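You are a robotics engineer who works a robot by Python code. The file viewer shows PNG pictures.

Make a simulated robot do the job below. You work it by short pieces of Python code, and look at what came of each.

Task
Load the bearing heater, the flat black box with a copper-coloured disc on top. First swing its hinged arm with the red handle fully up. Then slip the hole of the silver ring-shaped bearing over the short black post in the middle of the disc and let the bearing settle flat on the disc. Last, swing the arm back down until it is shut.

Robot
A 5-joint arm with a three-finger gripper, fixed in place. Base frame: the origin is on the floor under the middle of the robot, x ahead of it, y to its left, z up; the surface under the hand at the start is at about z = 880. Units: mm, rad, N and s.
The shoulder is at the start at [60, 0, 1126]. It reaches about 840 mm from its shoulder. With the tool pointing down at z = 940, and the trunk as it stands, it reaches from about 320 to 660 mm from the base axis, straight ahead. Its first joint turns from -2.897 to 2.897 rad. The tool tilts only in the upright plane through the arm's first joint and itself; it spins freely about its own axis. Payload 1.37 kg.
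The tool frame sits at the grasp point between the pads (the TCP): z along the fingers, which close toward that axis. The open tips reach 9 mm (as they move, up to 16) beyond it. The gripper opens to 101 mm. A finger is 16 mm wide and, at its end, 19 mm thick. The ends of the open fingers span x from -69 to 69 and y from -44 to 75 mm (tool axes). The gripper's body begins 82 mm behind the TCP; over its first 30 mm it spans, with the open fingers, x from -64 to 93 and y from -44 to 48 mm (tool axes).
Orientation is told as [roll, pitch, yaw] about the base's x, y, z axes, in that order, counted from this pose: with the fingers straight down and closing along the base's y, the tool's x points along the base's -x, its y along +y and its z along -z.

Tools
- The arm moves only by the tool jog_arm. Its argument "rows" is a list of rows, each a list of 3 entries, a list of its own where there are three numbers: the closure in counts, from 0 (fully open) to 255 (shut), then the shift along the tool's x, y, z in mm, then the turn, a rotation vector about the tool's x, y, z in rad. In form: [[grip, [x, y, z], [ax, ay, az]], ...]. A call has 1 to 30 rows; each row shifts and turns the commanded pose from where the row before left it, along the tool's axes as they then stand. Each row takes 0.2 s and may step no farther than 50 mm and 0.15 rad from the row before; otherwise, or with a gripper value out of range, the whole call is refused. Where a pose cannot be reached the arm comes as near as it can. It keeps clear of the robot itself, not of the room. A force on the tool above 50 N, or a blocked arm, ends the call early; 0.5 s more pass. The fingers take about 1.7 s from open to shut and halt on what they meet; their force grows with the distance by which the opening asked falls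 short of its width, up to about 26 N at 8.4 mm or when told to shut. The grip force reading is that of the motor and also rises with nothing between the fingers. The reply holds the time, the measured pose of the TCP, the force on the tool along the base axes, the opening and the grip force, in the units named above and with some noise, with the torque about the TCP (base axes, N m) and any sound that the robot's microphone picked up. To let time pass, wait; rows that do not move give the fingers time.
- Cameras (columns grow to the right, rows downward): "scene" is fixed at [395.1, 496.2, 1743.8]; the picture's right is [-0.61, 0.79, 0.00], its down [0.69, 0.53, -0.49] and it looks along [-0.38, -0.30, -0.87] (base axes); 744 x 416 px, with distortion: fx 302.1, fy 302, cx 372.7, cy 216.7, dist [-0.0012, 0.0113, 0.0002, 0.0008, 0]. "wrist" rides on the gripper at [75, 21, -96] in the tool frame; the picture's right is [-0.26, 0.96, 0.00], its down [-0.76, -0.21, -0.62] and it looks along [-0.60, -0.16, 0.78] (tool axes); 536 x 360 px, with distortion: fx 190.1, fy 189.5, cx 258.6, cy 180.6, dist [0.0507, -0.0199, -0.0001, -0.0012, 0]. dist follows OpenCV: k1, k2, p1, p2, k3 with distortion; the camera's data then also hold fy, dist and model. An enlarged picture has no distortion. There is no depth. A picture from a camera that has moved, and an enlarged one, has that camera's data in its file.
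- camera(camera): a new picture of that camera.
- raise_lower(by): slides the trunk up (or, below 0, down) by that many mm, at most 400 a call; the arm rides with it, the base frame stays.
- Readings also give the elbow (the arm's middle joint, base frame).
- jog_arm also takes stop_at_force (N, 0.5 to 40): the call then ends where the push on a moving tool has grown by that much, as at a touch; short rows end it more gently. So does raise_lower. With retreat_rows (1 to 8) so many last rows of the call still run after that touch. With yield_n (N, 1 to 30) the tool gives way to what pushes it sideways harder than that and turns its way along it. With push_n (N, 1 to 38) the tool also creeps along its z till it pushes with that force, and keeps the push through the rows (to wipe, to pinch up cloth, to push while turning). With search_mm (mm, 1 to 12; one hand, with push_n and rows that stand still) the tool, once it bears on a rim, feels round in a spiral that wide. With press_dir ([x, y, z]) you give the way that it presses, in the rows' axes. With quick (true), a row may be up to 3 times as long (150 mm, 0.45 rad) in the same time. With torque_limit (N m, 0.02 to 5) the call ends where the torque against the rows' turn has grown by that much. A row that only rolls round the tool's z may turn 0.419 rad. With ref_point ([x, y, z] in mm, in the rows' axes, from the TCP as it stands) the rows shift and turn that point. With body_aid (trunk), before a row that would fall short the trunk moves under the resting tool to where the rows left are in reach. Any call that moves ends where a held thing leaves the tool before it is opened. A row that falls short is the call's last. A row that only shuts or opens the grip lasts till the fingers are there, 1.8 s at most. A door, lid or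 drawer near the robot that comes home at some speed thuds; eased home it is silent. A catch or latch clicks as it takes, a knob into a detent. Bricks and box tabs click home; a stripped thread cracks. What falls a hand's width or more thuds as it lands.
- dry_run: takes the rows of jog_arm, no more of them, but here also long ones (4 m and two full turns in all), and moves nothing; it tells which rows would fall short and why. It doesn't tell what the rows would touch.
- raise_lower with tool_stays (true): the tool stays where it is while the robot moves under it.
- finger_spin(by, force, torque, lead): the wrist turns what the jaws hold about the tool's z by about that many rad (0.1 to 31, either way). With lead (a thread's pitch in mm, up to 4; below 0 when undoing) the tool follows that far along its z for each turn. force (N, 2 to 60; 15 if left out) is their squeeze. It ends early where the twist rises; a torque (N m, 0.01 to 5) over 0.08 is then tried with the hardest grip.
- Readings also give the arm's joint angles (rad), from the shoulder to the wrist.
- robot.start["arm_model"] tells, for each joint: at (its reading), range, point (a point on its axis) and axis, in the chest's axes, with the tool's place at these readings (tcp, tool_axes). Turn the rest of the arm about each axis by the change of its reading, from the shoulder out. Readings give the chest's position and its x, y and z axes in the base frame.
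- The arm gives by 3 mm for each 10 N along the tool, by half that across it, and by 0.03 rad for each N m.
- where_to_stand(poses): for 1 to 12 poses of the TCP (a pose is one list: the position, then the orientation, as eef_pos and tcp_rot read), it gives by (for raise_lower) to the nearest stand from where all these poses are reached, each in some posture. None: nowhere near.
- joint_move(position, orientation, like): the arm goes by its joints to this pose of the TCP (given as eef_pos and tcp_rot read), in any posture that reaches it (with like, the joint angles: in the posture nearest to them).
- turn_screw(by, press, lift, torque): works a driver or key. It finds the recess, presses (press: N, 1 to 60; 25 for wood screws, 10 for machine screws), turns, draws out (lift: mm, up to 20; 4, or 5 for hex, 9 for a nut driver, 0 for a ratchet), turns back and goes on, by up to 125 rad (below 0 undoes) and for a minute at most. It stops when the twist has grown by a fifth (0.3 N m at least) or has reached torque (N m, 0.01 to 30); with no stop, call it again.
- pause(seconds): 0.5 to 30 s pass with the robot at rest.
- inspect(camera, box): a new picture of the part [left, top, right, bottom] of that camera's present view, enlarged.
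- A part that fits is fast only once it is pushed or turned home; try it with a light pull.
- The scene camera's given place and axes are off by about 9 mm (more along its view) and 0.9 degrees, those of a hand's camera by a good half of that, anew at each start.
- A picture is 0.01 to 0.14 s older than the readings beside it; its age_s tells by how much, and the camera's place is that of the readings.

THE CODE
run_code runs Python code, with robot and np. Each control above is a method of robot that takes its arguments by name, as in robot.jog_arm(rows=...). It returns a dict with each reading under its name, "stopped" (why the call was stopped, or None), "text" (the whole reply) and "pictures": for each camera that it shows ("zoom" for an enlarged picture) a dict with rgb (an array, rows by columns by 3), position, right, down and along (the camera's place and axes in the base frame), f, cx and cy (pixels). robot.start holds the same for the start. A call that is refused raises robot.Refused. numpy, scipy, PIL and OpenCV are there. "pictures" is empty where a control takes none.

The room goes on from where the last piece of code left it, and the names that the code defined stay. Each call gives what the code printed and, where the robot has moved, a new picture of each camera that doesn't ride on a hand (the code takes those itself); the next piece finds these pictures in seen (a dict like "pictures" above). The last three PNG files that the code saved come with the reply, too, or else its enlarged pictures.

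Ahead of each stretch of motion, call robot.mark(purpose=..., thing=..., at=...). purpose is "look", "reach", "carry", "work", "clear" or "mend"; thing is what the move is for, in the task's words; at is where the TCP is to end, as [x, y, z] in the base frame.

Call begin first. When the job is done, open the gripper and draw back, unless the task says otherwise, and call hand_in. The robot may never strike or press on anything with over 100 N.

Request:
begin()

```text
The code runs in /workdir/runs/start0.
time_s: 0.0
eef_pos: [366.0, -25.7, 1323.4]
tcp_rot: [0.0, 0.0, -0.001]
ft_force: [0.5, -0.9, -0.5]
wrist_torque: [0.0, 0.04, 0.0]
gripper_width: 98.7
gripper_force: 0.2
joint angles: [0.087, 0.079, 0.0, 1.25, 0.0, 1.813, -0.087]
elbow: [120.6, -4.0, 1459.7]
trunk travel left (down, up): [-525.0, 65.0]
chest position: [-0.4, 0.9, 1125.8]
chest axes: [[1.0, 0.0, 0.0005], [0.0, 1.0, -0.0006], [-0.0005, 0.0006, 1.0]]
at 0 s; pictures: scene
```

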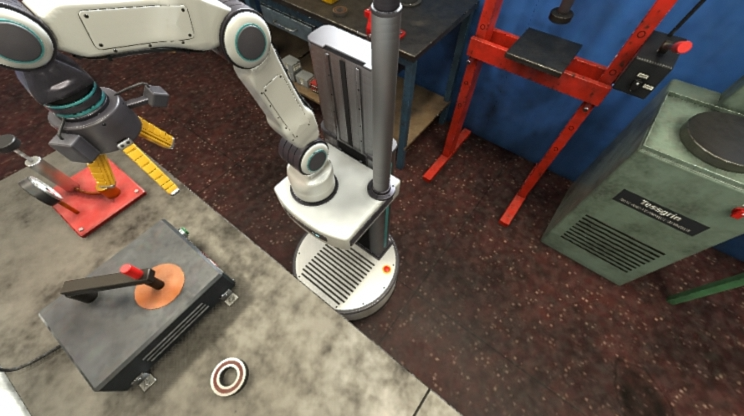

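```python
import json, numpy as np
from PIL import Image
print({k:(v if k!='pictures' else list(v)) for k,v in robot.start.items()})
w=robot.camera(camera='wrist')
print(w['text'])
W0=w['pictures']['wrist']
print({k:v for k,v in W0.items() if k!='rgb'})
Image.fromarray(W0['rgb']).resize((1072,720),Image.LANCZOS).save('w0.png')
z=robot.inspect(camera='scene',box=[20,200,260,416])
Z0=z['pictures']['zoom']
print({k:v for k,v in Z0.items() if k!='rgb'},Z0['rgb'].shape)
Image.fromarray(Z0['rgb']).save('z0.png')
```

```text
{'stopped': None, 'text': 'time_s: 0.0\neef_pos: [366.0, -25.7, 1323.4]\ntcp_rot: [0.0, 0.0, -0.001]\nft_force: [0.5, -0.9, -0.5]\nwrist_torque: [0.0, 0.04, 0.0]\ngripper_width: 98.7\ngripper_force: 0.2\njoint angles: [0.087, 0.079, 0.0, 1.25, 0.0, 1.813, -0.087]\nelbow: [120.6, -4.0, 1459.7]\ntrunk travel left (down, up): [-525.0, 65.0]\nchest position: [-0.4, 0.9, 1125.8]\nchest axes: [[1.0, 0.0, 0.0005], [0.0, 1.0, -0.0006], [-0.0005, 0.0006, 1.0]]', 'time_s': 0.0, 'eef_pos': [366.0, -25.7, 1323.4], 'tcp_rot': [0.0, 0.0, -0.001], 'ft_force': [0.5, -0.9, -0.5], 'wrist_torque': [0.0, 0.04, 0.0], 'gripper_width': 98.7, 'gripper_force': 0.2, 'joint angles': [0.087, 0.079, 0.0, 1.25, 0.0, 1.813, -0.087], 'elbow': [120.6, -4.0, 1459.7], 'trunk travel left (down, up)': [-525.0, 65.0], 'chest position': [-0.4, 0.9, 1125.8], 'chest axes': [[1.0, 0.0, 0.0005], [0.0, 1.0, -0.0006], [-0.0005, 0.0006, 1.0]], 'pictures': ['scene', 'wrist'], 'arm_model': {'at': [0.08692, 0.07802, 0.0, 1.24948, 0.0, 1.8141, -0.08692], 'range': [[-2.86234, 2.86234], [-1.46608, 2.05949], [0.0, 0.0], [0.03491, 2.56563], [0.0, 0.0], [-2.00713, 2.00713], [-3.00197, 3.00197]], 'point': [[60.4, -0.6, -156.3], [60.5, -0.7, 0.1], [68.4, -1.5, 101.1], [121.7, -6.3, 334.0], [194.7, -12.7, 388.3],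 [367.8, -27.8, 431.3], [367.8, -27.7, 361.3]], 'axis': [[-0.0005, 0.0006, -1.0], [0.0869, 0.9962, 0.0006], [0.0, 0.0, 0.0], [0.0869, 0.9962, 0.0006], [0.0, 0.0, 0.0], [0.0869, 0.9962, 0.0006], [-0.0004, 0.0006, -1.0]], 'slides': [False, False, False, False, False, False, False], 'tcp': [367.7, -27.6, 196.4], 'tool_axes': [[-1.0, 0.0001, 0.0004], [0.0001, 1.0, 0.0006], [-0.0004, 0.0006, -1.0]]}}
taken
{'position': array([ 291.2,   -5.2, 1420.5]), 'right': array([ 2.646e-01,  9.644e-01, -8.000e-04]), 'down': array([ 0.7556, -0.2067,  0.6215]), 'along': array([ 0.5992, -0.165 , -0.7834]), 'f': 190.1, 'cx': 258.6, 'cy': 180.6, 'fy': 189.5, 'dist': array([ 0.0507, -0.0199, -0.0001, -0.0012,  0.    ]), 'model': 'radial', 'age_s': 0.042}
{'position': array([ 395.1,  496.2, 1743.8]), 'right': array([-0.6102,  0.7922,  0.    ]), 'down': array([ 0.6927,  0.5335, -0.4854]), 'along': array([-0.3845, -0.2962, -0.8743]), 'f': 584.3, 'cx': 750.0, 'cy': 32.2, 'age_s': 0.062} (417, 744, 3)
at 0 s; pictures: w0.png, z0.png
```

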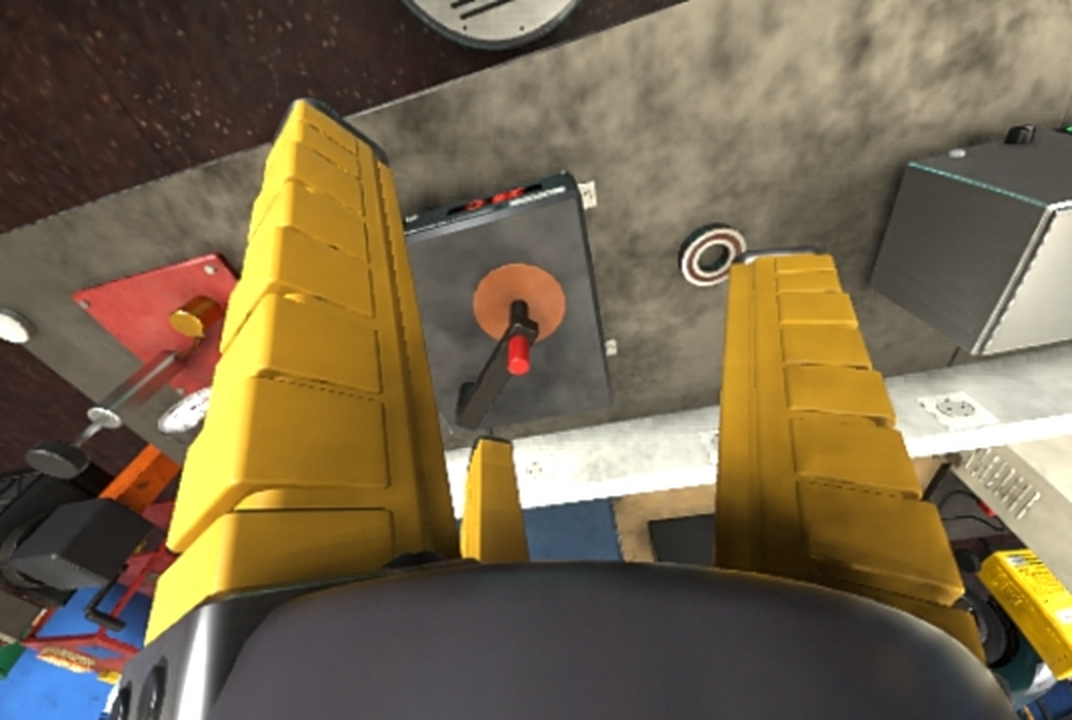

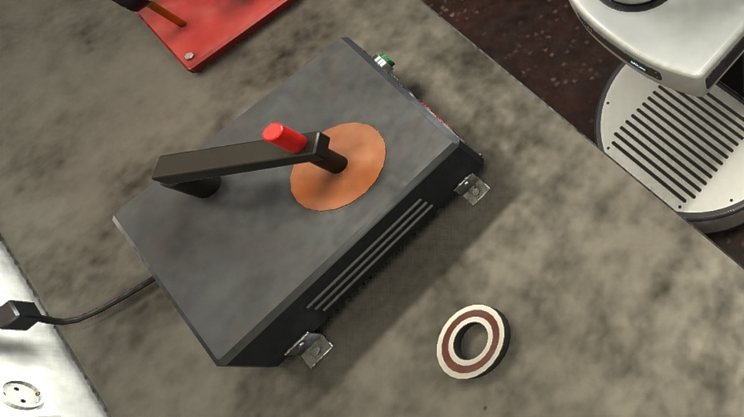

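```python
def zoom(cam,box,name):
    z=robot.inspect(camera=cam,box=box)
    Z=z['pictures']['zoom']
    print(name,{k:(np.round(v,4) if isinstance(v,np.ndarray) else v) for k,v in Z.items() if k!='rgb'},Z['rgb'].shape)
    Image.fromarray(Z['rgb']).save(name+'.png')
    return Z
Z1=zoom('scene',[55,250,195,328],'z1')
Z2=zoom('wrist',[205,120,325,220],'z2')
Z3=zoom('scene',[180,348,280,404],'z3')
```

```text
z1 {'position': array([ 395.1,  496.2, 1743.8]), 'right': array([-0.6102,  0.7922,  0.    ]), 'down': array([ 0.6927,  0.5335, -0.4854]), 'along': array([-0.3845, -0.2962, -0.8743]), 'f': 1609.9, 'cx': 1683.6, 'cy': -175.6, 'age_s': 0.062} (417, 744, 3)
z2 {'position': array([ 291.2,   -5.2, 1420.5]), 'right': array([ 2.646e-01,  9.644e-01, -8.000e-04]), 'down': array([ 0.7556, -0.2067,  0.6215]), 'along': array([ 0.5992, -0.165 , -0.7834]), 'f': 679.6, 'cx': 244.9, 'cy': 216.3, 'age_s': 0.042} (357, 536, 3)
z3 {'position': array([ 395.1,  496.2, 1743.8]), 'right': array([-0.6102,  0.7922,  0.    ]), 'down': array([ 0.6927,  0.5335, -0.4854]), 'along': array([-0.3845, -0.2962, -0.8743]), 'f': 2245.8, 'cx': 1431.5, 'cy': -973.7, 'age_s': 0.062} (417, 744, 3)
at 0 s; pictures: z1.png, z2.png, z3.png
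```

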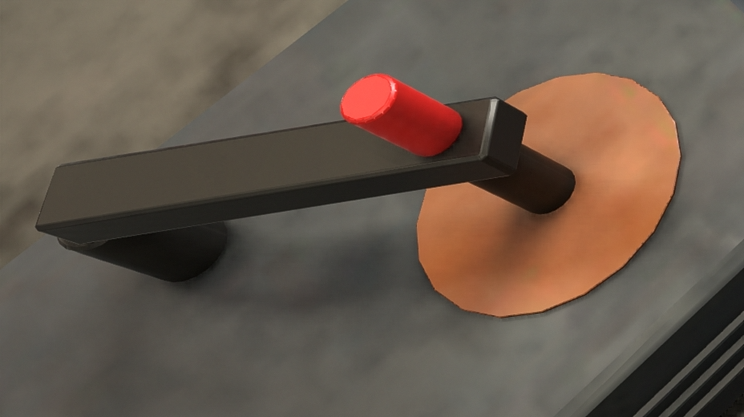

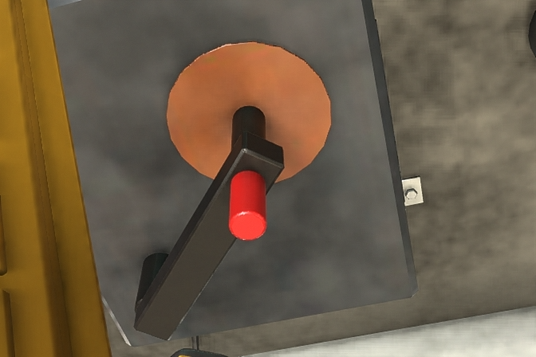

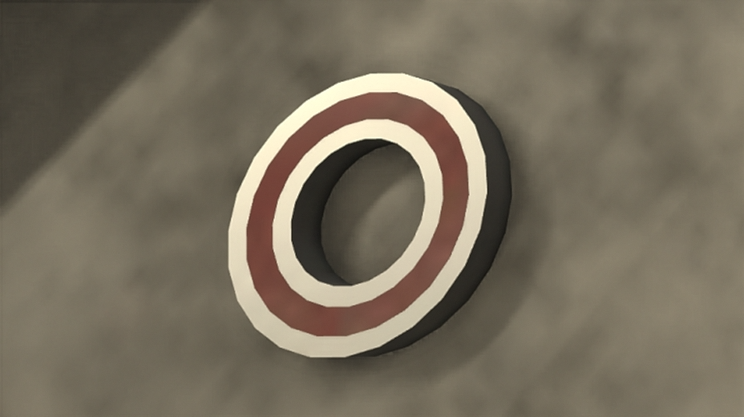

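```python
import cv2
def ray(P,u,v):
    fx=P['f']; fy=P.get('fy',fx)
    if 'dist' in P and P['dist'] is not None:
        K=np.array([[fx,0,P['cx']],[0,fy,P['cy']],[0,0,1]])
        x,y=cv2.undistortPoints(np.array([[[u,v]]],float),K,np.array(P['dist'],float))[0,0]
    else:
        x,y=(u-P['cx'])/fx,(v-P['cy'])/fy
    d=x*np.array(P['right'])+y*np.array(P['down'])+np.array(P['along'])
    return np.array(P['position'],float),d/np.linalg.norm(d)
def tri(*obs):
    A=np.zeros((3,3));b=np.zeros(3);R=[]
    for P,u,v in obs:
        o,d=ray(P,u,v);M=np.eye(3)-np.outer(d,d);A+=M;b+=M@o;R.append((o,M))
    p=np.linalg.solve(A,b)
    return p.round(1),[round(float(np.linalg.norm(M@(p-o))),1) for o,M in R]
def onz(P,u,v,z):
    o,d=ray(P,u,v);return o+d*(z-o[2])/d[2]
def proj(P,p):
    q=np.array(p,float)-P['position']
    x,y,z=q@P['right'],q@P['down'],q@P['along']
    if 'dist' in P and P['dist'] is not None:
        K=np.array([[P['f'],0,P['cx']],[0,P.get('fy',P['f']),P['cy']],[0,0,1]])
        return cv2.projectPoints(np.array([[x,y,z]]),np.zeros(3),np.zeros(3),K,np.array(P['dist'],float))[0][0,0]
    return np.array([P['cx']+P['f']*x/z,P['cy']+P.get('fy',P['f'])*y/z])
print('handle top',tri((Z1,368,99),(Z2,248,226)))
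print('disc c',tri((Z1,549,195),(Z2,249,114)))
print('arm top front A',tri((Z1,497,98),(Z2,245,149)))
print('arm top front B',tri((Z1,483,157),(Z2,281,165)))
print('arm top rear A',tri((Z1,57,166),(Z2,135,328)))
print('arm top rear B',tri((Z1,37,229),(Z2,167,341)))
Z4=zoom('wrist',[315,95,405,155],'z4')
Z5=zoom('wrist',[215,135,305,220],'z5')
Z6=zoom('scene',[50,265,130,315],'z6')
```

```text
handle top (array([ 549.2,  -75.4, 1098.2]), [3.4, 3.4])
disc c (array([550.7, -75.1, 966.3]), [7.1, 7.1])
arm top front A (array([ 523.9,  -70.4, 1052.5]), [4.2, 4.2])
arm top front B (array([ 543. ,  -51.2, 1051.8]), [4.6, 4.6])
arm top rear A (array([ 662.9, -199.5, 1050.4]), [1.6, 1.6])
arm top rear B (array([ 682.1, -178.6, 1051.5]), [0.7, 0.7])
z4 {'position': array([ 291.2,   -5.2, 1420.5]), 'right': array([ 2.646e-01,  9.644e-01, -8.000e-04]), 'down': array([ 0.7556, -0.2067,  0.6215]), 'along': array([ 0.5992, -0.165 , -0.7834]), 'f': 1137.7, 'cx': -328.5, 'cy': 507.7, 'age_s': 0.042} (357, 536, 3)
z5 {'position': array([ 291.2,   -5.2, 1420.5]), 'right': array([ 2.646e-01,  9.644e-01, -8.000e-04]), 'down': array([ 0.7556, -0.2067,  0.6215]), 'along': array([ 0.5992, -0.165 , -0.7834]), 'f': 798.6, 'cx': 262.0, 'cy': 191.6, 'age_s': 0.042} (357, 536, 3)
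z6 {'position': array([ 395.1,  496.2, 1743.8]), 'right': array([-0.6102,  0.7922,  0.    ]), 'down': array([ 0.6927,  0.5335, -0.4854]), 'along': array([-0.3845, -0.2962, -0.8743]), 'f': 2511.6, 'cx': 2704.4, 'cy': -396.9, 'age_s': 0.062} (417, 744, 3)
at 0 s; pictures: z4.png, z5.png, z6.png
```

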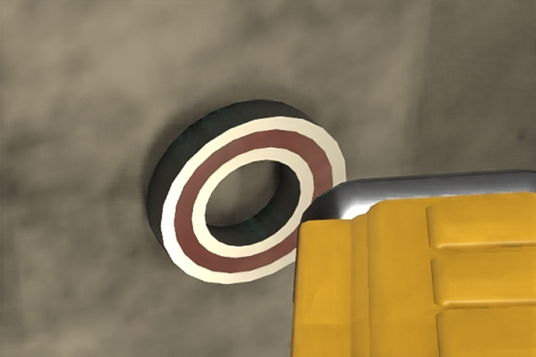

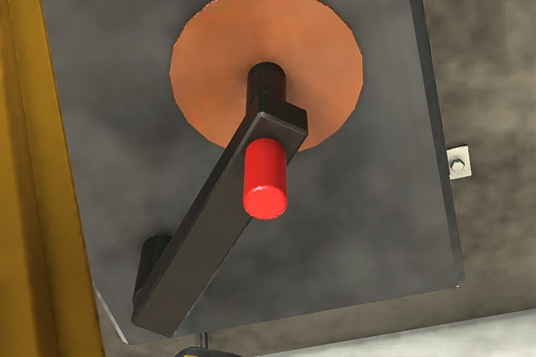

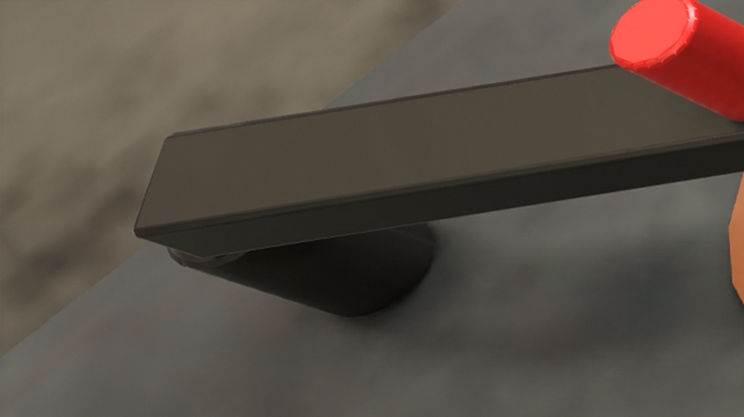

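```python
G1=zoom('scene',[40,70,200,205],'g1')
G2=zoom('scene',[105,125,195,200],'g2')
G3=zoom('scene',[70,95,190,200],'g3')
print('bearing',tri((Z3,358,213),(Z4,253,202)))
```

```text
g1 {'position': array([ 395.1,  496.2, 1743.8]), 'right': array([-0.6102,  0.7922,  0.    ]), 'down': array([ 0.6927,  0.5335, -0.4854]), 'along': array([-0.3845, -0.2962, -0.8743]), 'f': 933.7, 'cx': 1146.8, 'cy': 452.7, 'age_s': 0.062} (417, 744, 3)
g2 {'position': array([ 395.1,  496.2, 1743.8]), 'right': array([-0.6102,  0.7922,  0.    ]), 'down': array([ 0.6927,  0.5335, -0.4854]), 'along': array([-0.3845, -0.2962, -0.8743]), 'f': 1679.9, 'cx': 1607.5, 'cy': 509.7, 'age_s': 0.062} (417, 744, 3)
g3 {'position': array([ 395.1,  496.2, 1743.8]), 'right': array([-0.6102,  0.7922,  0.    ]), 'down': array([ 0.6927,  0.5335, -0.4854]), 'along': array([-0.3845, -0.2962, -0.8743]), 'f': 1199.8, 'cx': 1331.2, 'cy': 482.9, 'age_s': 0.062} (417, 744, 3)
bearing (array([592.9, 204.9, 895.1]), [7.6, 7.6])
at 0 s; pictures: g1.png, g2.png, g3.png
```

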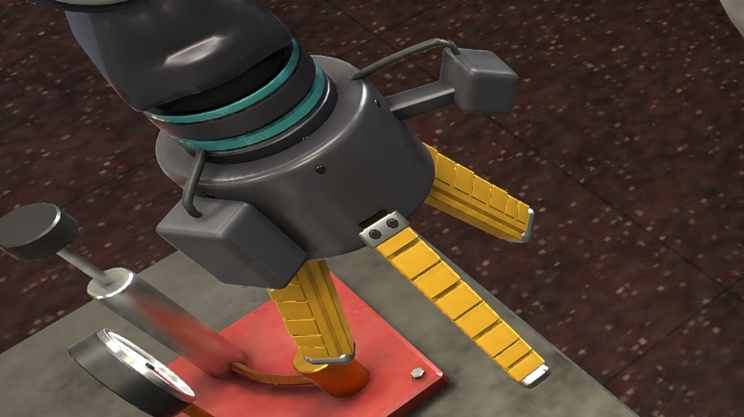

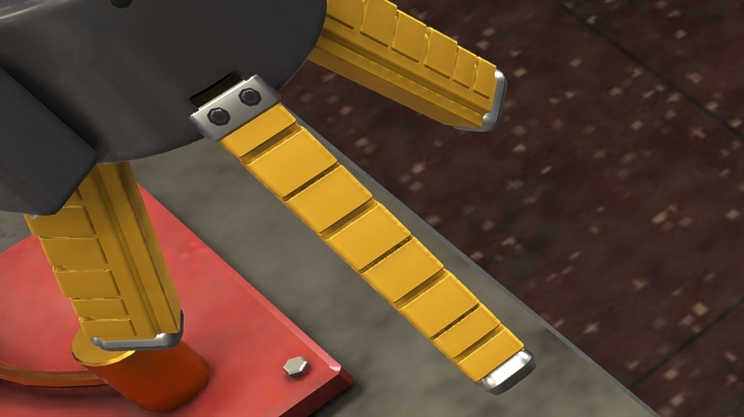

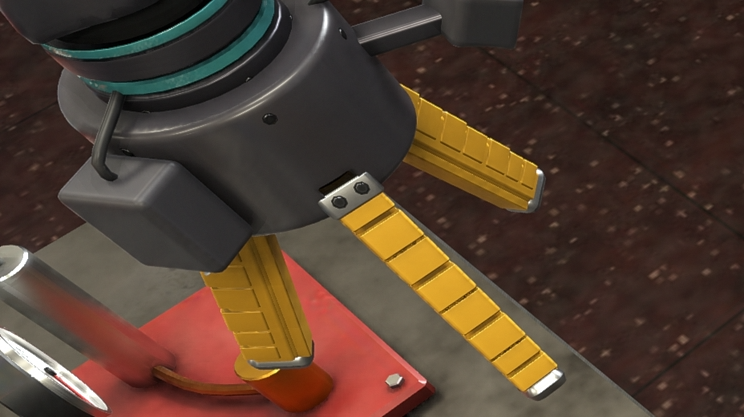

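```python
Z7=zoom('scene',[120,270,250,400],'z7')
Z8=zoom('wrist',[250,80,340,210],'z8')
Z9=zoom('scene',[0,125,150,245],'z9')
```

```text
z7 {'position': array([ 395.1,  496.2, 1743.8]), 'right': array([-0.6102,  0.7922,  0.    ]), 'down': array([ 0.6927,  0.5335, -0.4854]), 'along': array([-0.3845, -0.2962, -0.8743]), 'f': 969.7, 'cx': 973.0, 'cy': -170.5, 'age_s': 0.062} (417, 744, 3)
z8 {'position': array([ 291.2,   -5.2, 1420.5]), 'right': array([ 2.646e-01,  9.644e-01, -8.000e-04]), 'down': array([ 0.7556, -0.2067,  0.6215]), 'along': array([ 0.5992, -0.165 , -0.7834]), 'f': 526.0, 'cx': 168.1, 'cy': 275.6, 'age_s': 0.042} (357, 536, 3)
z9 {'position': array([ 395.1,  496.2, 1743.8]), 'right': array([-0.6102,  0.7922,  0.    ]), 'down': array([ 0.6927,  0.5335, -0.4854]), 'along': array([-0.3845, -0.2962, -0.8743]), 'f': 1051.6, 'cx': 1349.8, 'cy': 318.4, 'age_s': 0.062} (417, 744, 3)
at 0 s; pictures: z7.png, z8.png, z9.png
```

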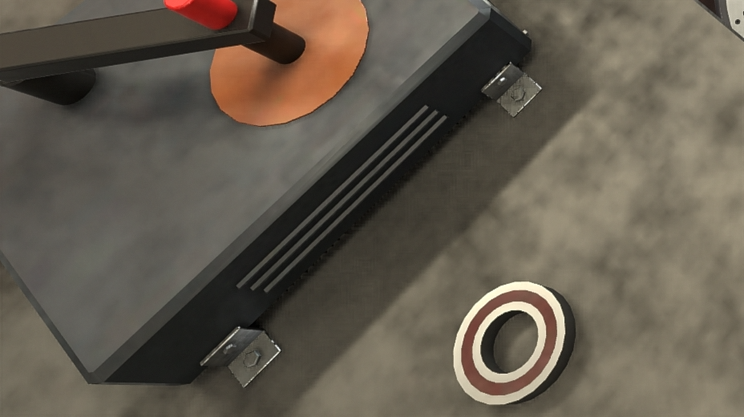

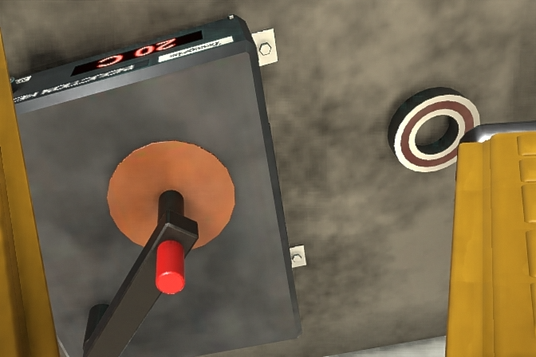

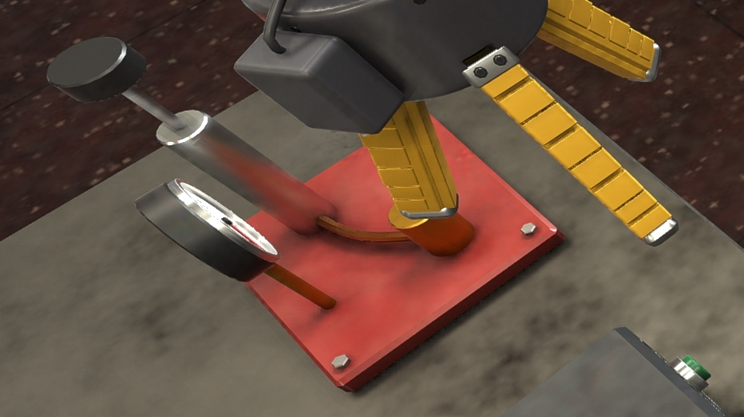

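```python
Z10=zoom('wrist',[25,115,135,200],'z10')
Z11=zoom('scene',[205,272,255,315],'z11')
Z12=zoom('scene',[85,355,175,405],'z12')
```

```text
z10 {'position': array([ 291.2,   -5.2, 1420.5]), 'right': array([ 2.646e-01,  9.644e-01, -8.000e-04]), 'down': array([ 0.7556, -0.2067,  0.6215]), 'along': array([ 0.5992, -0.165 , -0.7834]), 'f': 813.5, 'cx': 1008.9, 'cy': 275.3, 'age_s': 0.042} (357, 536, 3)
z11 {'position': array([ 395.1,  496.2, 1743.8]), 'right': array([-0.6102,  0.7922,  0.    ]), 'down': array([ 0.6927,  0.5335, -0.4854]), 'along': array([-0.3845, -0.2962, -0.8743]), 'f': 2926.1, 'cx': 1755.0, 'cy': -536.0, 'age_s': 0.062} (417, 744, 3)
z12 {'position': array([ 395.1,  496.2, 1743.8]), 'right': array([-0.6102,  0.7922,  0.    ]), 'down': array([ 0.6927,  0.5335, -0.4854]), 'along': array([-0.3845, -0.2962, -0.8743]), 'f': 2494.9, 'cx': 2361.1, 'cy': -1130.0, 'age_s': 0.062} (417, 744, 3)
at 0 s; pictures: z10.png, z11.png, z12.png
```

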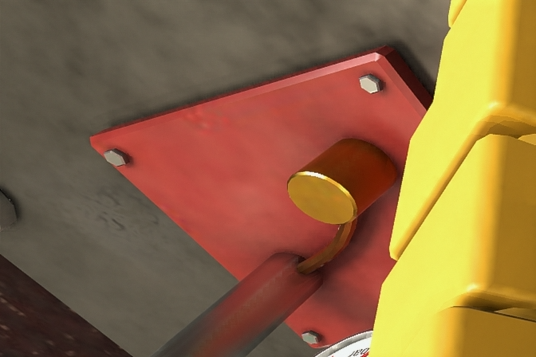

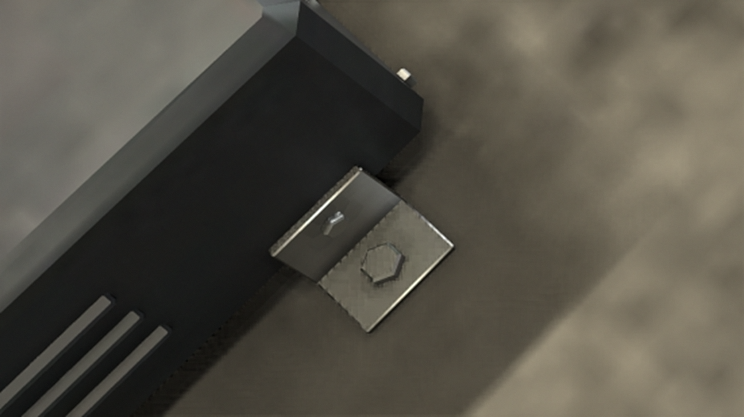

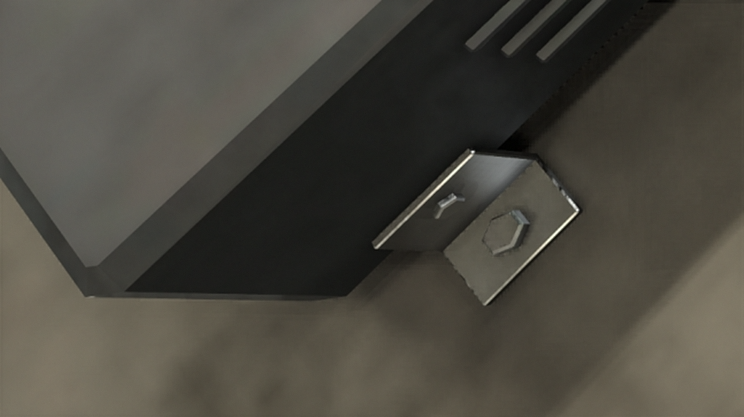

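```python
from scipy.spatial.transform import Rotation as Rot
from scipy.optimize import least_squares
R0=np.diag([-1.,1,-1])
def Rof(rpy): return Rot.from_euler('xyz',rpy).as_matrix()@R0
def rpyof(R): return Rot.from_matrix(R@R0.T).as_euler('xyz')
def camR(P):
    M=np.array([P['right'],P['down'],P['along']],float).T
    U,_,Vt=np.linalg.svd(M);return U@Vt
def corr(P,x):
    # x: scene(6), wrist(6) in each camera's own axes
    scene=abs(P['position'][2]-1743.8)<0.01
    c=x[:6] if scene else x[6:12]
    R=camR(P);Q=dict(P)
    Q['position']=np.array(P['position'])+R@c[:3]
    R2=R@Rot.from_rotvec(c[3:6]).as_matrix()
    Q['right'],Q['down'],Q['along']=R2.T
    return Q
OBS={
'bolt1':[(Z11,381,262),(Z8,266,49)],
'bolt2':[(Z12,501,232),(Z5,458,166)],
'pbolt':[(Z9,528,229),(Z10,370,85)],
'bear':[(Z3,358,212.5),(Z4,253,202.5)],
'htop':[(Z1,368,99),(Z5,265,202)],
'disc':[(Z1,549,194),(Z2,249,114.5)],
'fA':[(Z1,496,98),(Z5,261,112)],
'fB':[(Z1,482,158),(Z5,306,132)],
'rA':[(Z6,166,136),(Z5,132,324)],
'rB':[(Z6,135,234),(Z5,171,338)],
}
def BA(OBS,extra=None,verbose=True):
    names=list(OBS);p0=np.array([tri(*OBS[n])[0] for n in names])
    def res(x):
        r=list(x[:3]/np.array([4,4,8]))+list(x[3:6]/0.009)+list(x[6:9]/np.array([2.5,2.5,4]))+list(x[9:12]/0.005)
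        pts=dict(zip(names,x[12:].reshape(-1,3)))
        for n in names:
            for P,u,v in OBS[n]:
                r+=list((proj(corr(P,x),pts[n])-[u,v])/max(0.5,P['f']*0.0012))
        if extra: r+=extra(pts)
        return np.array(r)
    s=least_squares(res,np.r_[np.zeros(12),p0.ravel()],x_scale=np.r_[[1,1,1,.002,.002,.002]*2,np.ones(p0.size)])
    pts=dict(zip(names,s.x[12:].reshape(-1,3)))
    C=np.linalg.inv(s.jac.T@s.jac);sd=np.sqrt(np.diag(C))
    if verbose:
        print('cost',s.cost,'cam',s.x[:12].round(4))
        for i,n in enumerate(names): print(n,pts[n].round(1),sd[12+3*i:15+3*i].round(1),[ (proj(corr(P,s.x),pts[n])-[u,v]).round(1).tolist() for P,u,v in OBS[n]])
    return s.x[:12],pts
def extra(p):
    return [(p['bolt1'][2]-p['bolt2'][2])/0.3,(p['fA'][2]-p['rA'][2])/1,(p['fB'][2]-p['rB'][2])/1,(p['bolt1'][2]-886)/4]
X,PT=BA(OBS,extra)
c=lambda P:corr(P,X)
zt=PT['disc'][2]
print('disc r',[np.linalg.norm(onz(c(Z1),u,v,zt)-PT['disc']).round(1) for u,v in [(597,73),(680,150),(500,317),(417,235)]])
print('bearing r',[np.linalg.norm(onz(c(Z3),u,v,PT['bear'][2])-PT['bear']).round(1) for u,v in [(385,73),(487,170),(325,357),(228,255),(375,139),(425,185),(340,286),(291,235)]])
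print('pillar base edge',[onz(c(Z6),u,v,zt-1).round(1) for u,v in [(432,228),(436,250),(420,285),(385,310),(350,316)]])
print('post base edge',[onz(c(Z1),u,v,zt).round(1) for u,v in [(572,171),(575,185),(562,205),(540,213)]])
```

```text
cost 12.839984755085034 cam [ 6.0185e+00 -2.0565e+00  3.4568e+00  1.3100e-02  1.0000e-03  2.7000e-03
 -7.2450e-01  1.2213e+00  5.9370e+00  2.6000e-03  3.0000e-04  5.2000e-03]
bolt1 [456.8  46.5 888.5] [3.8 3.4 3.6] [[-2.9, 1.0], [0.0, -0.3]]
bolt2 [714.9  44.7 888.5] [5.  3.8 3.6] [[0.2, 0.6], [-0.2, -0.1]]
pbolt [ 411.9 -491.4  898. ] [ 5.  12.2 11.3] [[-1.0, -0.2], [0.2, -0.5]]
bear [581.6 200.2 905.3] [4.3 3.6 3.8] [[-0.6, 0.2], [0.0, -0.2]]
htop [ 534.4  -71.3 1111.4] [3.7 3.1 3.1] [[0.0, 0.0], [-0.0, 0.0]]
disc [535.3 -70.  985.5] [4.  3.4 3.7] [[5.4, -0.3], [-0.4, 1.7]]
fA [ 510.2  -66.5 1067.8] [3.7 3.1 3.2] [[-0.6, 0.2], [0.0, -0.2]]
fB [ 529.2  -47.2 1067.3] [3.7 3.1 3.2] [[0.3, -0.3], [0.0, 0.2]]
rA [ 642.5 -189.2 1067.7] [4.5 3.9 3.3] [[0.1, -0.2], [0.0, 0.1]]
rB [ 661.4 -169.3 1067.4] [4.5 3.8 3.2] [[-2.3, -0.7], [0.2, -0.8]]
disc r [np.float64(61.2), np.float64(57.6), np.float64(58.1), np.float64(61.3)]
bearing r [np.float64(41.9), np.float64(42.0), np.float64(40.9), np.float64(41.3), np.float64(21.8), np.float64(22.0), np.float64(21.1), np.float64(21.3)]
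pillar base edge [array([ 638.8, -180.8,  984.5]), array([ 641.5, -173.3,  984.5]), array([ 650. , -167. ,  984.5]), array([ 660.2, -168.1,  984.5]), array([ 667.5, -174.7,  984.5])]
post base edge [array([523.7, -73.1, 985.5]), array([526.8, -65.9, 985.5]), array([536.3, -62.2, 985.5]), array([544.9, -67.1, 985.5])]
at 0 s; pictures: none, as the robot has not moved
```

```python
J1=np.array([60.0,0.3]);UP=np.array([0,0,1.])
def unit(v): v=np.array(v,float);return v/np.linalg.norm(v)
YG=np.array([-0.8660254,-0.5,0]);XG=np.cross(YG,[0,0,1.]);GM=np.array([XG,YG,[0,0,1.]]).T  # grasp axes in tool
def radial(p): return unit([p[0]-J1[0],p[1]-J1[1],0])
def pinch_pose(P,h,t,off):
    # P: pinch point (base), h: handle axis, t: tilt from down, off: pinch point in grasp axes
    p=np.array(P,float)
    for _ in range(6):
        z=np.sin(t)*radial(p)-np.cos(t)*UP
        y=unit(h-(h@z)*z);x=np.cross(y,z);G=np.array([x,y,z]).T
        p=P-G@off
    return p,G@GM.T
def rows_from(p,R,poses):
    rows=[]
    for g,q,Q in poses:
        rows.append([int(round(g)),(R.T@(q-p)).round(3).tolist(),Rot.from_matrix(R.T@Q).as_rotvec().round(5).tolist()])
        p,R=q,Q
    return rows
def pose_of(r): return np.array(r['eef_pos'],float),Rof(r['tcp_rot'])
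def par(p,R):
    # tilt & roll of a pose in the arm plane
    r=radial(p);n=np.cross(UP,r);z=R[:,2]
    t=np.arctan2(z@r,-z[2]);f=np.cross(z,n)
    y=R@YG
    return t,np.arctan2(y@n,y@f)
def mk(p,t,ro):
    r=radial(p);n=np.cross(UP,r);z=np.sin(t)*r-np.cos(t)*UP;f=np.cross(z,n)
    y=np.cos(ro)*f+np.sin(ro)*n;x=np.cross(y,z)
    return np.array([x,y,z]).T@GM.T
p_s,R_s=pose_of(robot.start)
print(par(p_s,R_s),rpyof(mk(p_s,*par(p_s,R_s))))
H=np.array([652,-179,1057.]);e1=unit([-132.2,122.4,0])
def arm_pt(th,u,h):
    U=np.cos(th)*e1+np.sin(th)*UP;Hh=-np.sin(th)*e1+np.cos(th)*UP
    return H+u*U+h*Hh,Hh
OFF=np.array([0,-15.6,5.])
for th,t in [(0,80),(0,70),(0,60),(45,55),(90,25),(90,30),(90,35),(100,30),(100,35),(100,40),(110,35),(110,40),(110,45)]:
    P,h=arm_pt(np.radians(th),159,42)
    p,R=pinch_pose(P,h,np.radians(t),OFF)
    r=robot.dry_run(rows=rows_from(p_s,R_s,[(0,p,R)]))
    w=robot.where_to_stand(poses=[p.tolist()+rpyof(R).tolist()])
    print(th,t,p.round(0),np.degrees(par(p,R)).round(0),'phi',np.degrees(np.arcsin(R[:,2]@h)).round(0),'|',r['text'][:300],'|',w['text'][:100])
```

```text
(np.float64(0.0), np.float64(-0.43983504837790044)) [ 0.     0.    -0.001]
0 80 [ 533.  -71. 1115.] [80.  0.] phi -10.0 | would fall short: row 1 (row 1: the arm can't take that pose from this posture; short by 234.0 mm and 1.257 rad; another posture of the arm reaches the last pose; with body_aid the robot looks for a place from which the rows are in reach) | by: 0.0
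0 70 [ 536.  -71. 1115.] [70.  0.] phi -20.0 | would fall short: row 1 (row 1: the arm can't take that pose from this posture; short by 232.0 mm and 1.1 rad; another posture of the arm reaches the last pose; with body_aid the robot looks for a place from which the rows are in reach) | by: 0.0
0 60 [ 539.  -71. 1115.] [60.  0.] phi -30.0 | would fall short: row 1 (row 1: the arm can't take that pose from this posture; short by 217.0 mm and 0.908 rad; another posture of the arm reaches the last pose; with body_aid the robot looks for a place from which the rows are in reach) | by: 0.0
45 55 [ 594. -129. 1214.] [ 55. -20.] phi 6.0 | every row is in reach | by: 0.0
90 25 [ 691. -217. 1226.] [ 25. -26.] phi 23.0 | would fall short: row 1 (row 1: the arm is stretched; short by 107.0 mm and 0.14 rad; no clear posture reaches the last pose from here; with body_aid the robot looks for a place from which the rows are in reach) | by: None
90 30 [ 690. -217. 1227.] [ 30. -27.] phi 27.0 | would fall short: row 1 (row 1: the arm is stretched; short by 62.0 mm and 0.087 rad; the last pose is in reach with the trunk moved by 50.0 mm; with body_aid the robot looks for a place from which the rows are in reach) | by: None
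90 35 [ 688. -217. 1228.] [ 35. -28.] phi 32.0 | every row is in reach | by: None
100 30 [ 709. -236. 1217.] [ 30. -29.] phi 37.0 | would fall short: row 1 (row 1: the arm is stretched; short by 102.0 mm and 0.157 rad; no clear posture reaches the last pose from here; it does with the tool turned by [-0.175, -0.489, 0.0] rad about the base axes; with body_aid the robot looks for a place from which the rows are in reach) | by: None
100 35 [ 708. -236. 1218.] [ 35. -31.] phi 42.0 | would fall short: row 1 (row 1: the arm is stretched; short by 47.0 mm and 0.07 rad; the last pose is in reach with the trunk moved by 50.0 mm; with body_aid the robot looks for a place from which the rows are in reach) | by: None
100 40 [ 706. -236. 1219.] [ 40. -33.] phi 46.0 | every row is in reach | by: None
110 35 [ 725. -254. 1204.] [ 35. -34.] phi 51.0 | would fall short: row 1 (row 1: the arm is stretched; short by 83.0 mm and 0.14 rad; no clear posture reaches the last pose from here; with body_aid the robot looks for a place from which the rows are in reach) | by: None
110 40 [ 723. -254. 1204.] [ 40. -38.] phi 55.0 | would fall short: row 1 (row 1: the arm is stretched; short by 25.0 mm and 0.052 rad; the last pose is in reach with the trunk moved by 50.0 mm; with body_aid the robot looks for a place from which the rows are in reach) | by: None
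110 45 [ 721. -254. 1204.] [ 45. -43.] phi 59.0 | every row is in reach | by: None
at 0 s; pictures: scene
```

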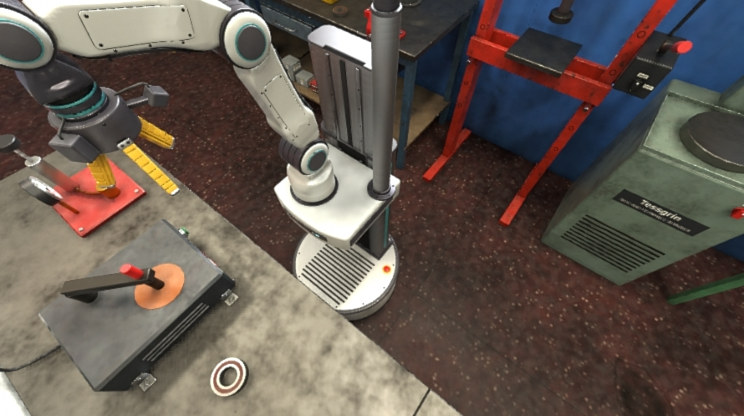

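```python
def ease(s): return s*s*(3-2*s)
def blend(a,b,ss,g0,g1):
    # a,b=(p,t,roll)
    return [(g0+(g1-g0)*s,a[0]+(b[0]-a[0])*s,mk(a[0]+(b[0]-a[0])*s,a[1]+(b[1]-a[1])*s,a[2]+(b[2]-a[2])*s)) for s in ss]
T0=np.radians(60)
Pg=np.array([536,-72,1094.])
pg,Rg=pinch_pose(Pg,UP,T0,OFF)
pre=pg+np.array([0,0,55.])-15*radial(pg)
A=(p_s,)+par(p_s,R_s);B=(pre,T0,0.)
path=blend(A,B,[ease(i/14) for i in range(1,15)],0,100)
rows=rows_from(p_s,R_s,path)
print(pg,pre,max(np.linalg.norm(r[1]) for r in rows),max(np.linalg.norm(r[2]) for r in rows))
print(robot.dry_run(rows=rows+rows_from(path[-1][1],path[-1][2],[(100,pg,Rg)]))['text'])
arc=[]
for th in range(10,111,10):
    P,h=arm_pt(np.radians(th),159,42)
    t=np.interp(th,[0,60,90,100,110],[60,45,36,40,45])
    arc.append((200,)+pinch_pose(P,h,np.radians(t),OFF))
print(robot.dry_run(rows=rows+rows_from(path[-1][1],path[-1][2],[(100,pg,Rg)]+arc))['text'])
```

```text
[ 539.43052613  -72.52106521 1110.0099963 ] [ 524.6006196   -70.26853949 1165.0099963 ] 24.319628183835377 0.118923406022532
every row is in reach
every row is in reach
at 0 s; pictures: scene
```

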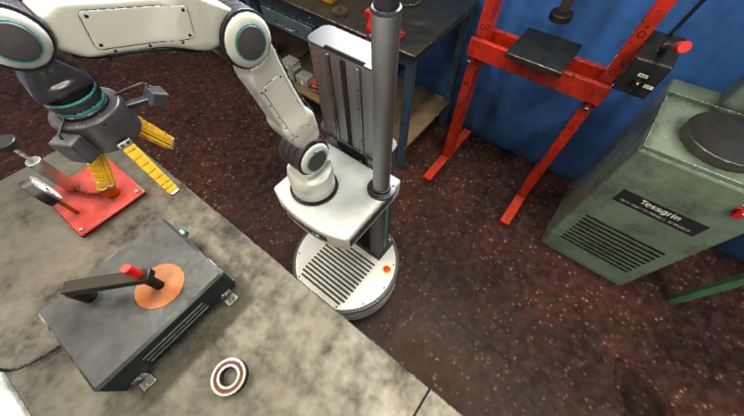

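```python
LOG=[]
def show(r):
    print({k:r[k] for k in ['time_s','eef_pos','tcp_rot','ft_force','wrist_torque','gripper_width','gripper_force','joint angles','stopped'] if k in r}, r.get('chest position'))
    ex=[l for l in r['text'].split('\n') if not l.startswith(('time_s','eef_pos','tcp_rot','ft_force','wrist_torque','gripper_','joint angles','elbow','trunk travel','chest'))]
    if ex: print(ex)
CMD=[p_s,R_s]
def go(poses,**kw):
    global CMD
    r=robot.jog_arm(rows=rows_from(CMD[0],CMD[1],poses),**kw)
    LOG.append(r)
    CMD=[poses[-1][1],poses[-1][2]] if not r['stopped'] else list(pose_of(r))
    show(r);p,R=pose_of(r)
    print('err',(p-poses[-1][1]).round(1),Rot.from_matrix(R@poses[-1][2].T).as_rotvec().round(3))
    return r
def wpic(name):
    P=robot.camera(camera='wrist')['pictures']['wrist']
    Image.fromarray(P['rgb']).resize((1072,720),Image.LANCZOS).save(name+'.png');return P
robot.mark(purpose='reach',thing='red handle of the hinged arm',at=pg.tolist())
r=go(blend(A,B,[0.55*s for s in [0.06,0.22,0.42,0.62,0.82,0.95,1]],0,100))
W1=wpic('w1')
```

```text
{'time_s': 3.5, 'eef_pos': [456.0, -51.2, 1235.9], 'tcp_rot': [-0.208, -0.543, 0.257], 'ft_force': [0.6, 0.2, -0.7], 'wrist_torque': [0.0, -0.02, 0.0], 'gripper_width': 77.6, 'gripper_force': 1.5, 'joint angles': [0.133, -0.082, 0.0, 1.911, 0.0, 0.735, -0.33], 'stopped': None} [-0.5, 0.9, 1125.8]
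["joints allow a turn about the tool's z of: [3.316, -2.618]"]
err [ 2.8 -1.  -0.4] [-0.002 -0.001  0.   ]
at 4 s; pictures: scene, w1.png
```

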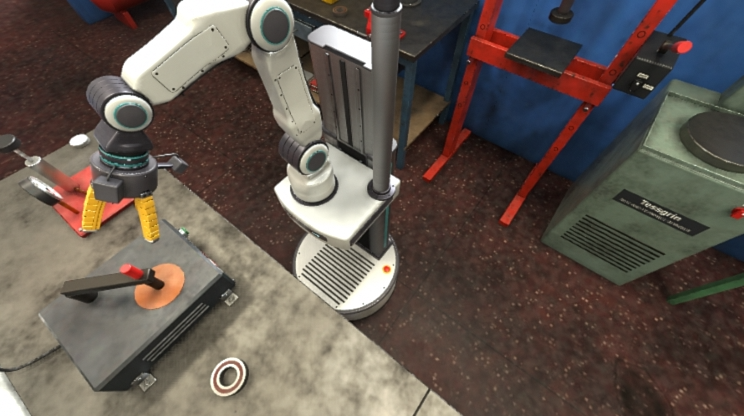

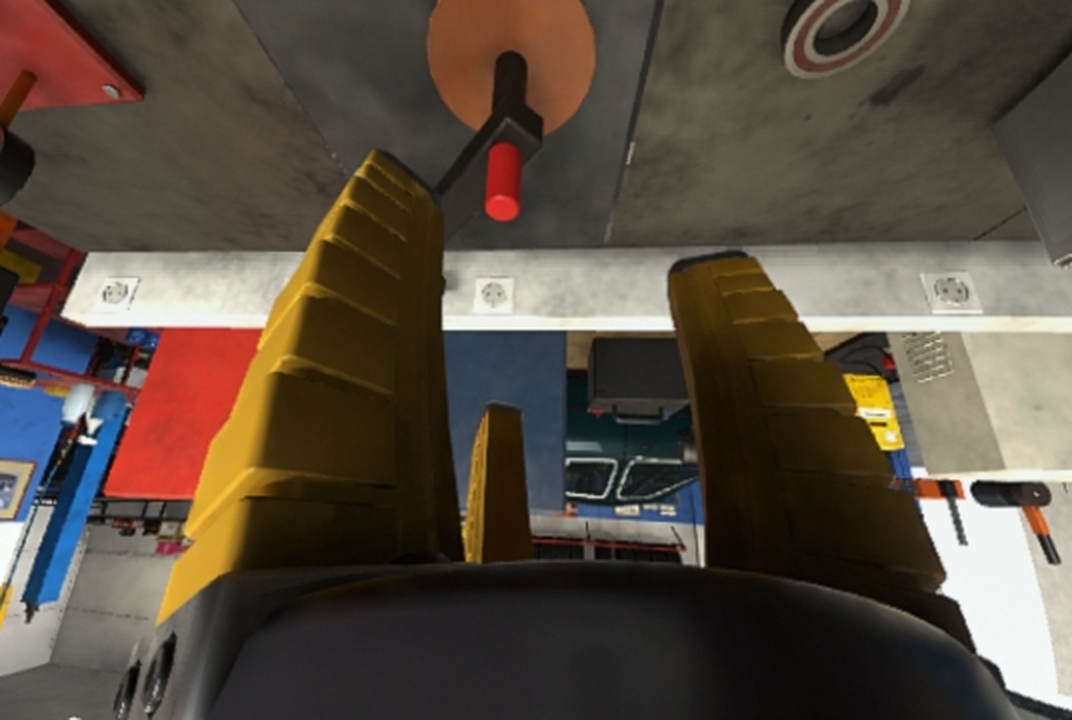

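```python
r1=r
Y1=zoom('wrist',[190,0,320,120],'y1')
Y2=zoom('wrist',[375,0,465,60],'y2')
Y3=zoom('scene',[55,140,215,260],'y3')
```

```text
y1 {'position': array([ 337.5,  -40.3, 1274.4]), 'right': array([ 0.0809,  0.9961, -0.0354]), 'down': array([0.3191, 0.0078, 0.9477]), 'along': array([ 0.9442, -0.088 , -0.3172]), 'f': 586.1, 'cx': 278.4, 'cy': 542.6, 'age_s': 0.034} (357, 536, 3)
y2 {'position': array([ 337.5,  -40.3, 1274.4]), 'right': array([ 0.0809,  0.9961, -0.0354]), 'down': array([0.3191, 0.0078, 0.9477]), 'along': array([ 0.9442, -0.088 , -0.3172]), 'f': 1126.0, 'cx': -668.7, 'cy': 1052.9, 'age_s': 0.034} (357, 536, 3)
y3 {'position': array([ 395.1,  496.2, 1743.8]), 'right': array([-0.6102,  0.7922,  0.    ]), 'down': array([ 0.6927,  0.5335, -0.4854]), 'along': array([-0.3845, -0.2962, -0.8743]), 'f': 1049.4, 'cx': 1192.6, 'cy': 266.4, 'age_s': 0.088} (417, 744, 3)
at 4 s; pictures: y1.png, y2.png, y3.png
```

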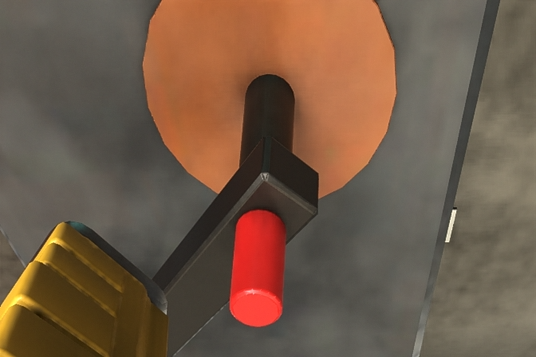

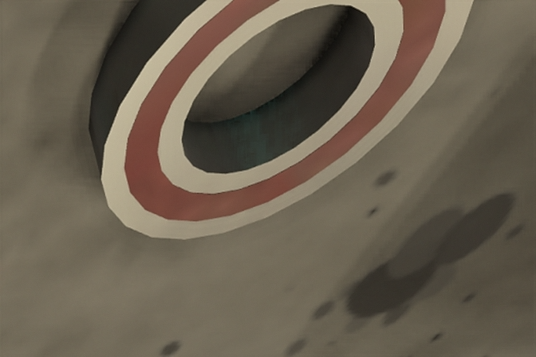

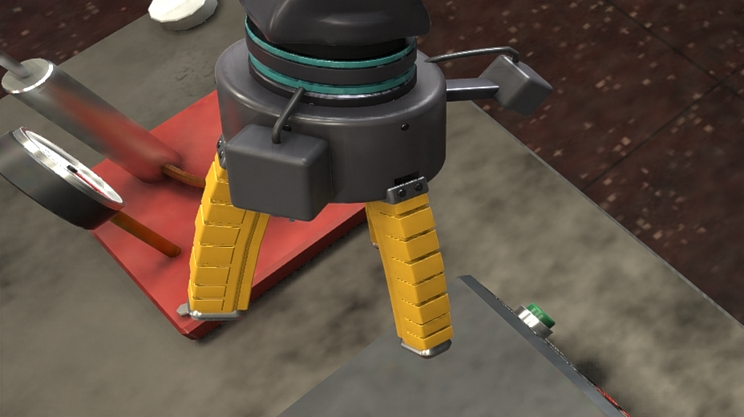

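```python
Y4=zoom('wrist',[10,15,100,75],'y4')
Y5=zoom('wrist',[205,45,305,115],'y5')
Y6=zoom('scene',[55,200,135,245],'y6')
```

```text
y4 {'position': array([ 337.5,  -40.3, 1274.4]), 'right': array([ 0.0809,  0.9961, -0.0354]), 'down': array([0.3191, 0.0078, 0.9477]), 'along': array([ 0.9442, -0.088 , -0.3172]), 'f': 1092.3, 'cx': 1413.6, 'cy': 945.2, 'age_s': 0.034} (357, 536, 3)
y5 {'position': array([ 337.5,  -40.3, 1274.4]), 'right': array([ 0.0809,  0.9961, -0.0354]), 'down': array([0.3191, 0.0078, 0.9477]), 'along': array([ 0.9442, -0.088 , -0.3172]), 'f': 997.7, 'cx': 286.1, 'cy': 699.3, 'age_s': 0.034} (357, 536, 3)
y6 {'position': array([ 395.1,  496.2, 1743.8]), 'right': array([-0.6102,  0.7922,  0.    ]), 'down': array([ 0.6927,  0.5335, -0.4854]), 'along': array([-0.3845, -0.2962, -0.8743]), 'f': 2806.2, 'cx': 2935.8, 'cy': 155.2, 'age_s': 0.088} (417, 744, 3)
at 4 s; pictures: y4.png, y5.png, y6.png
```

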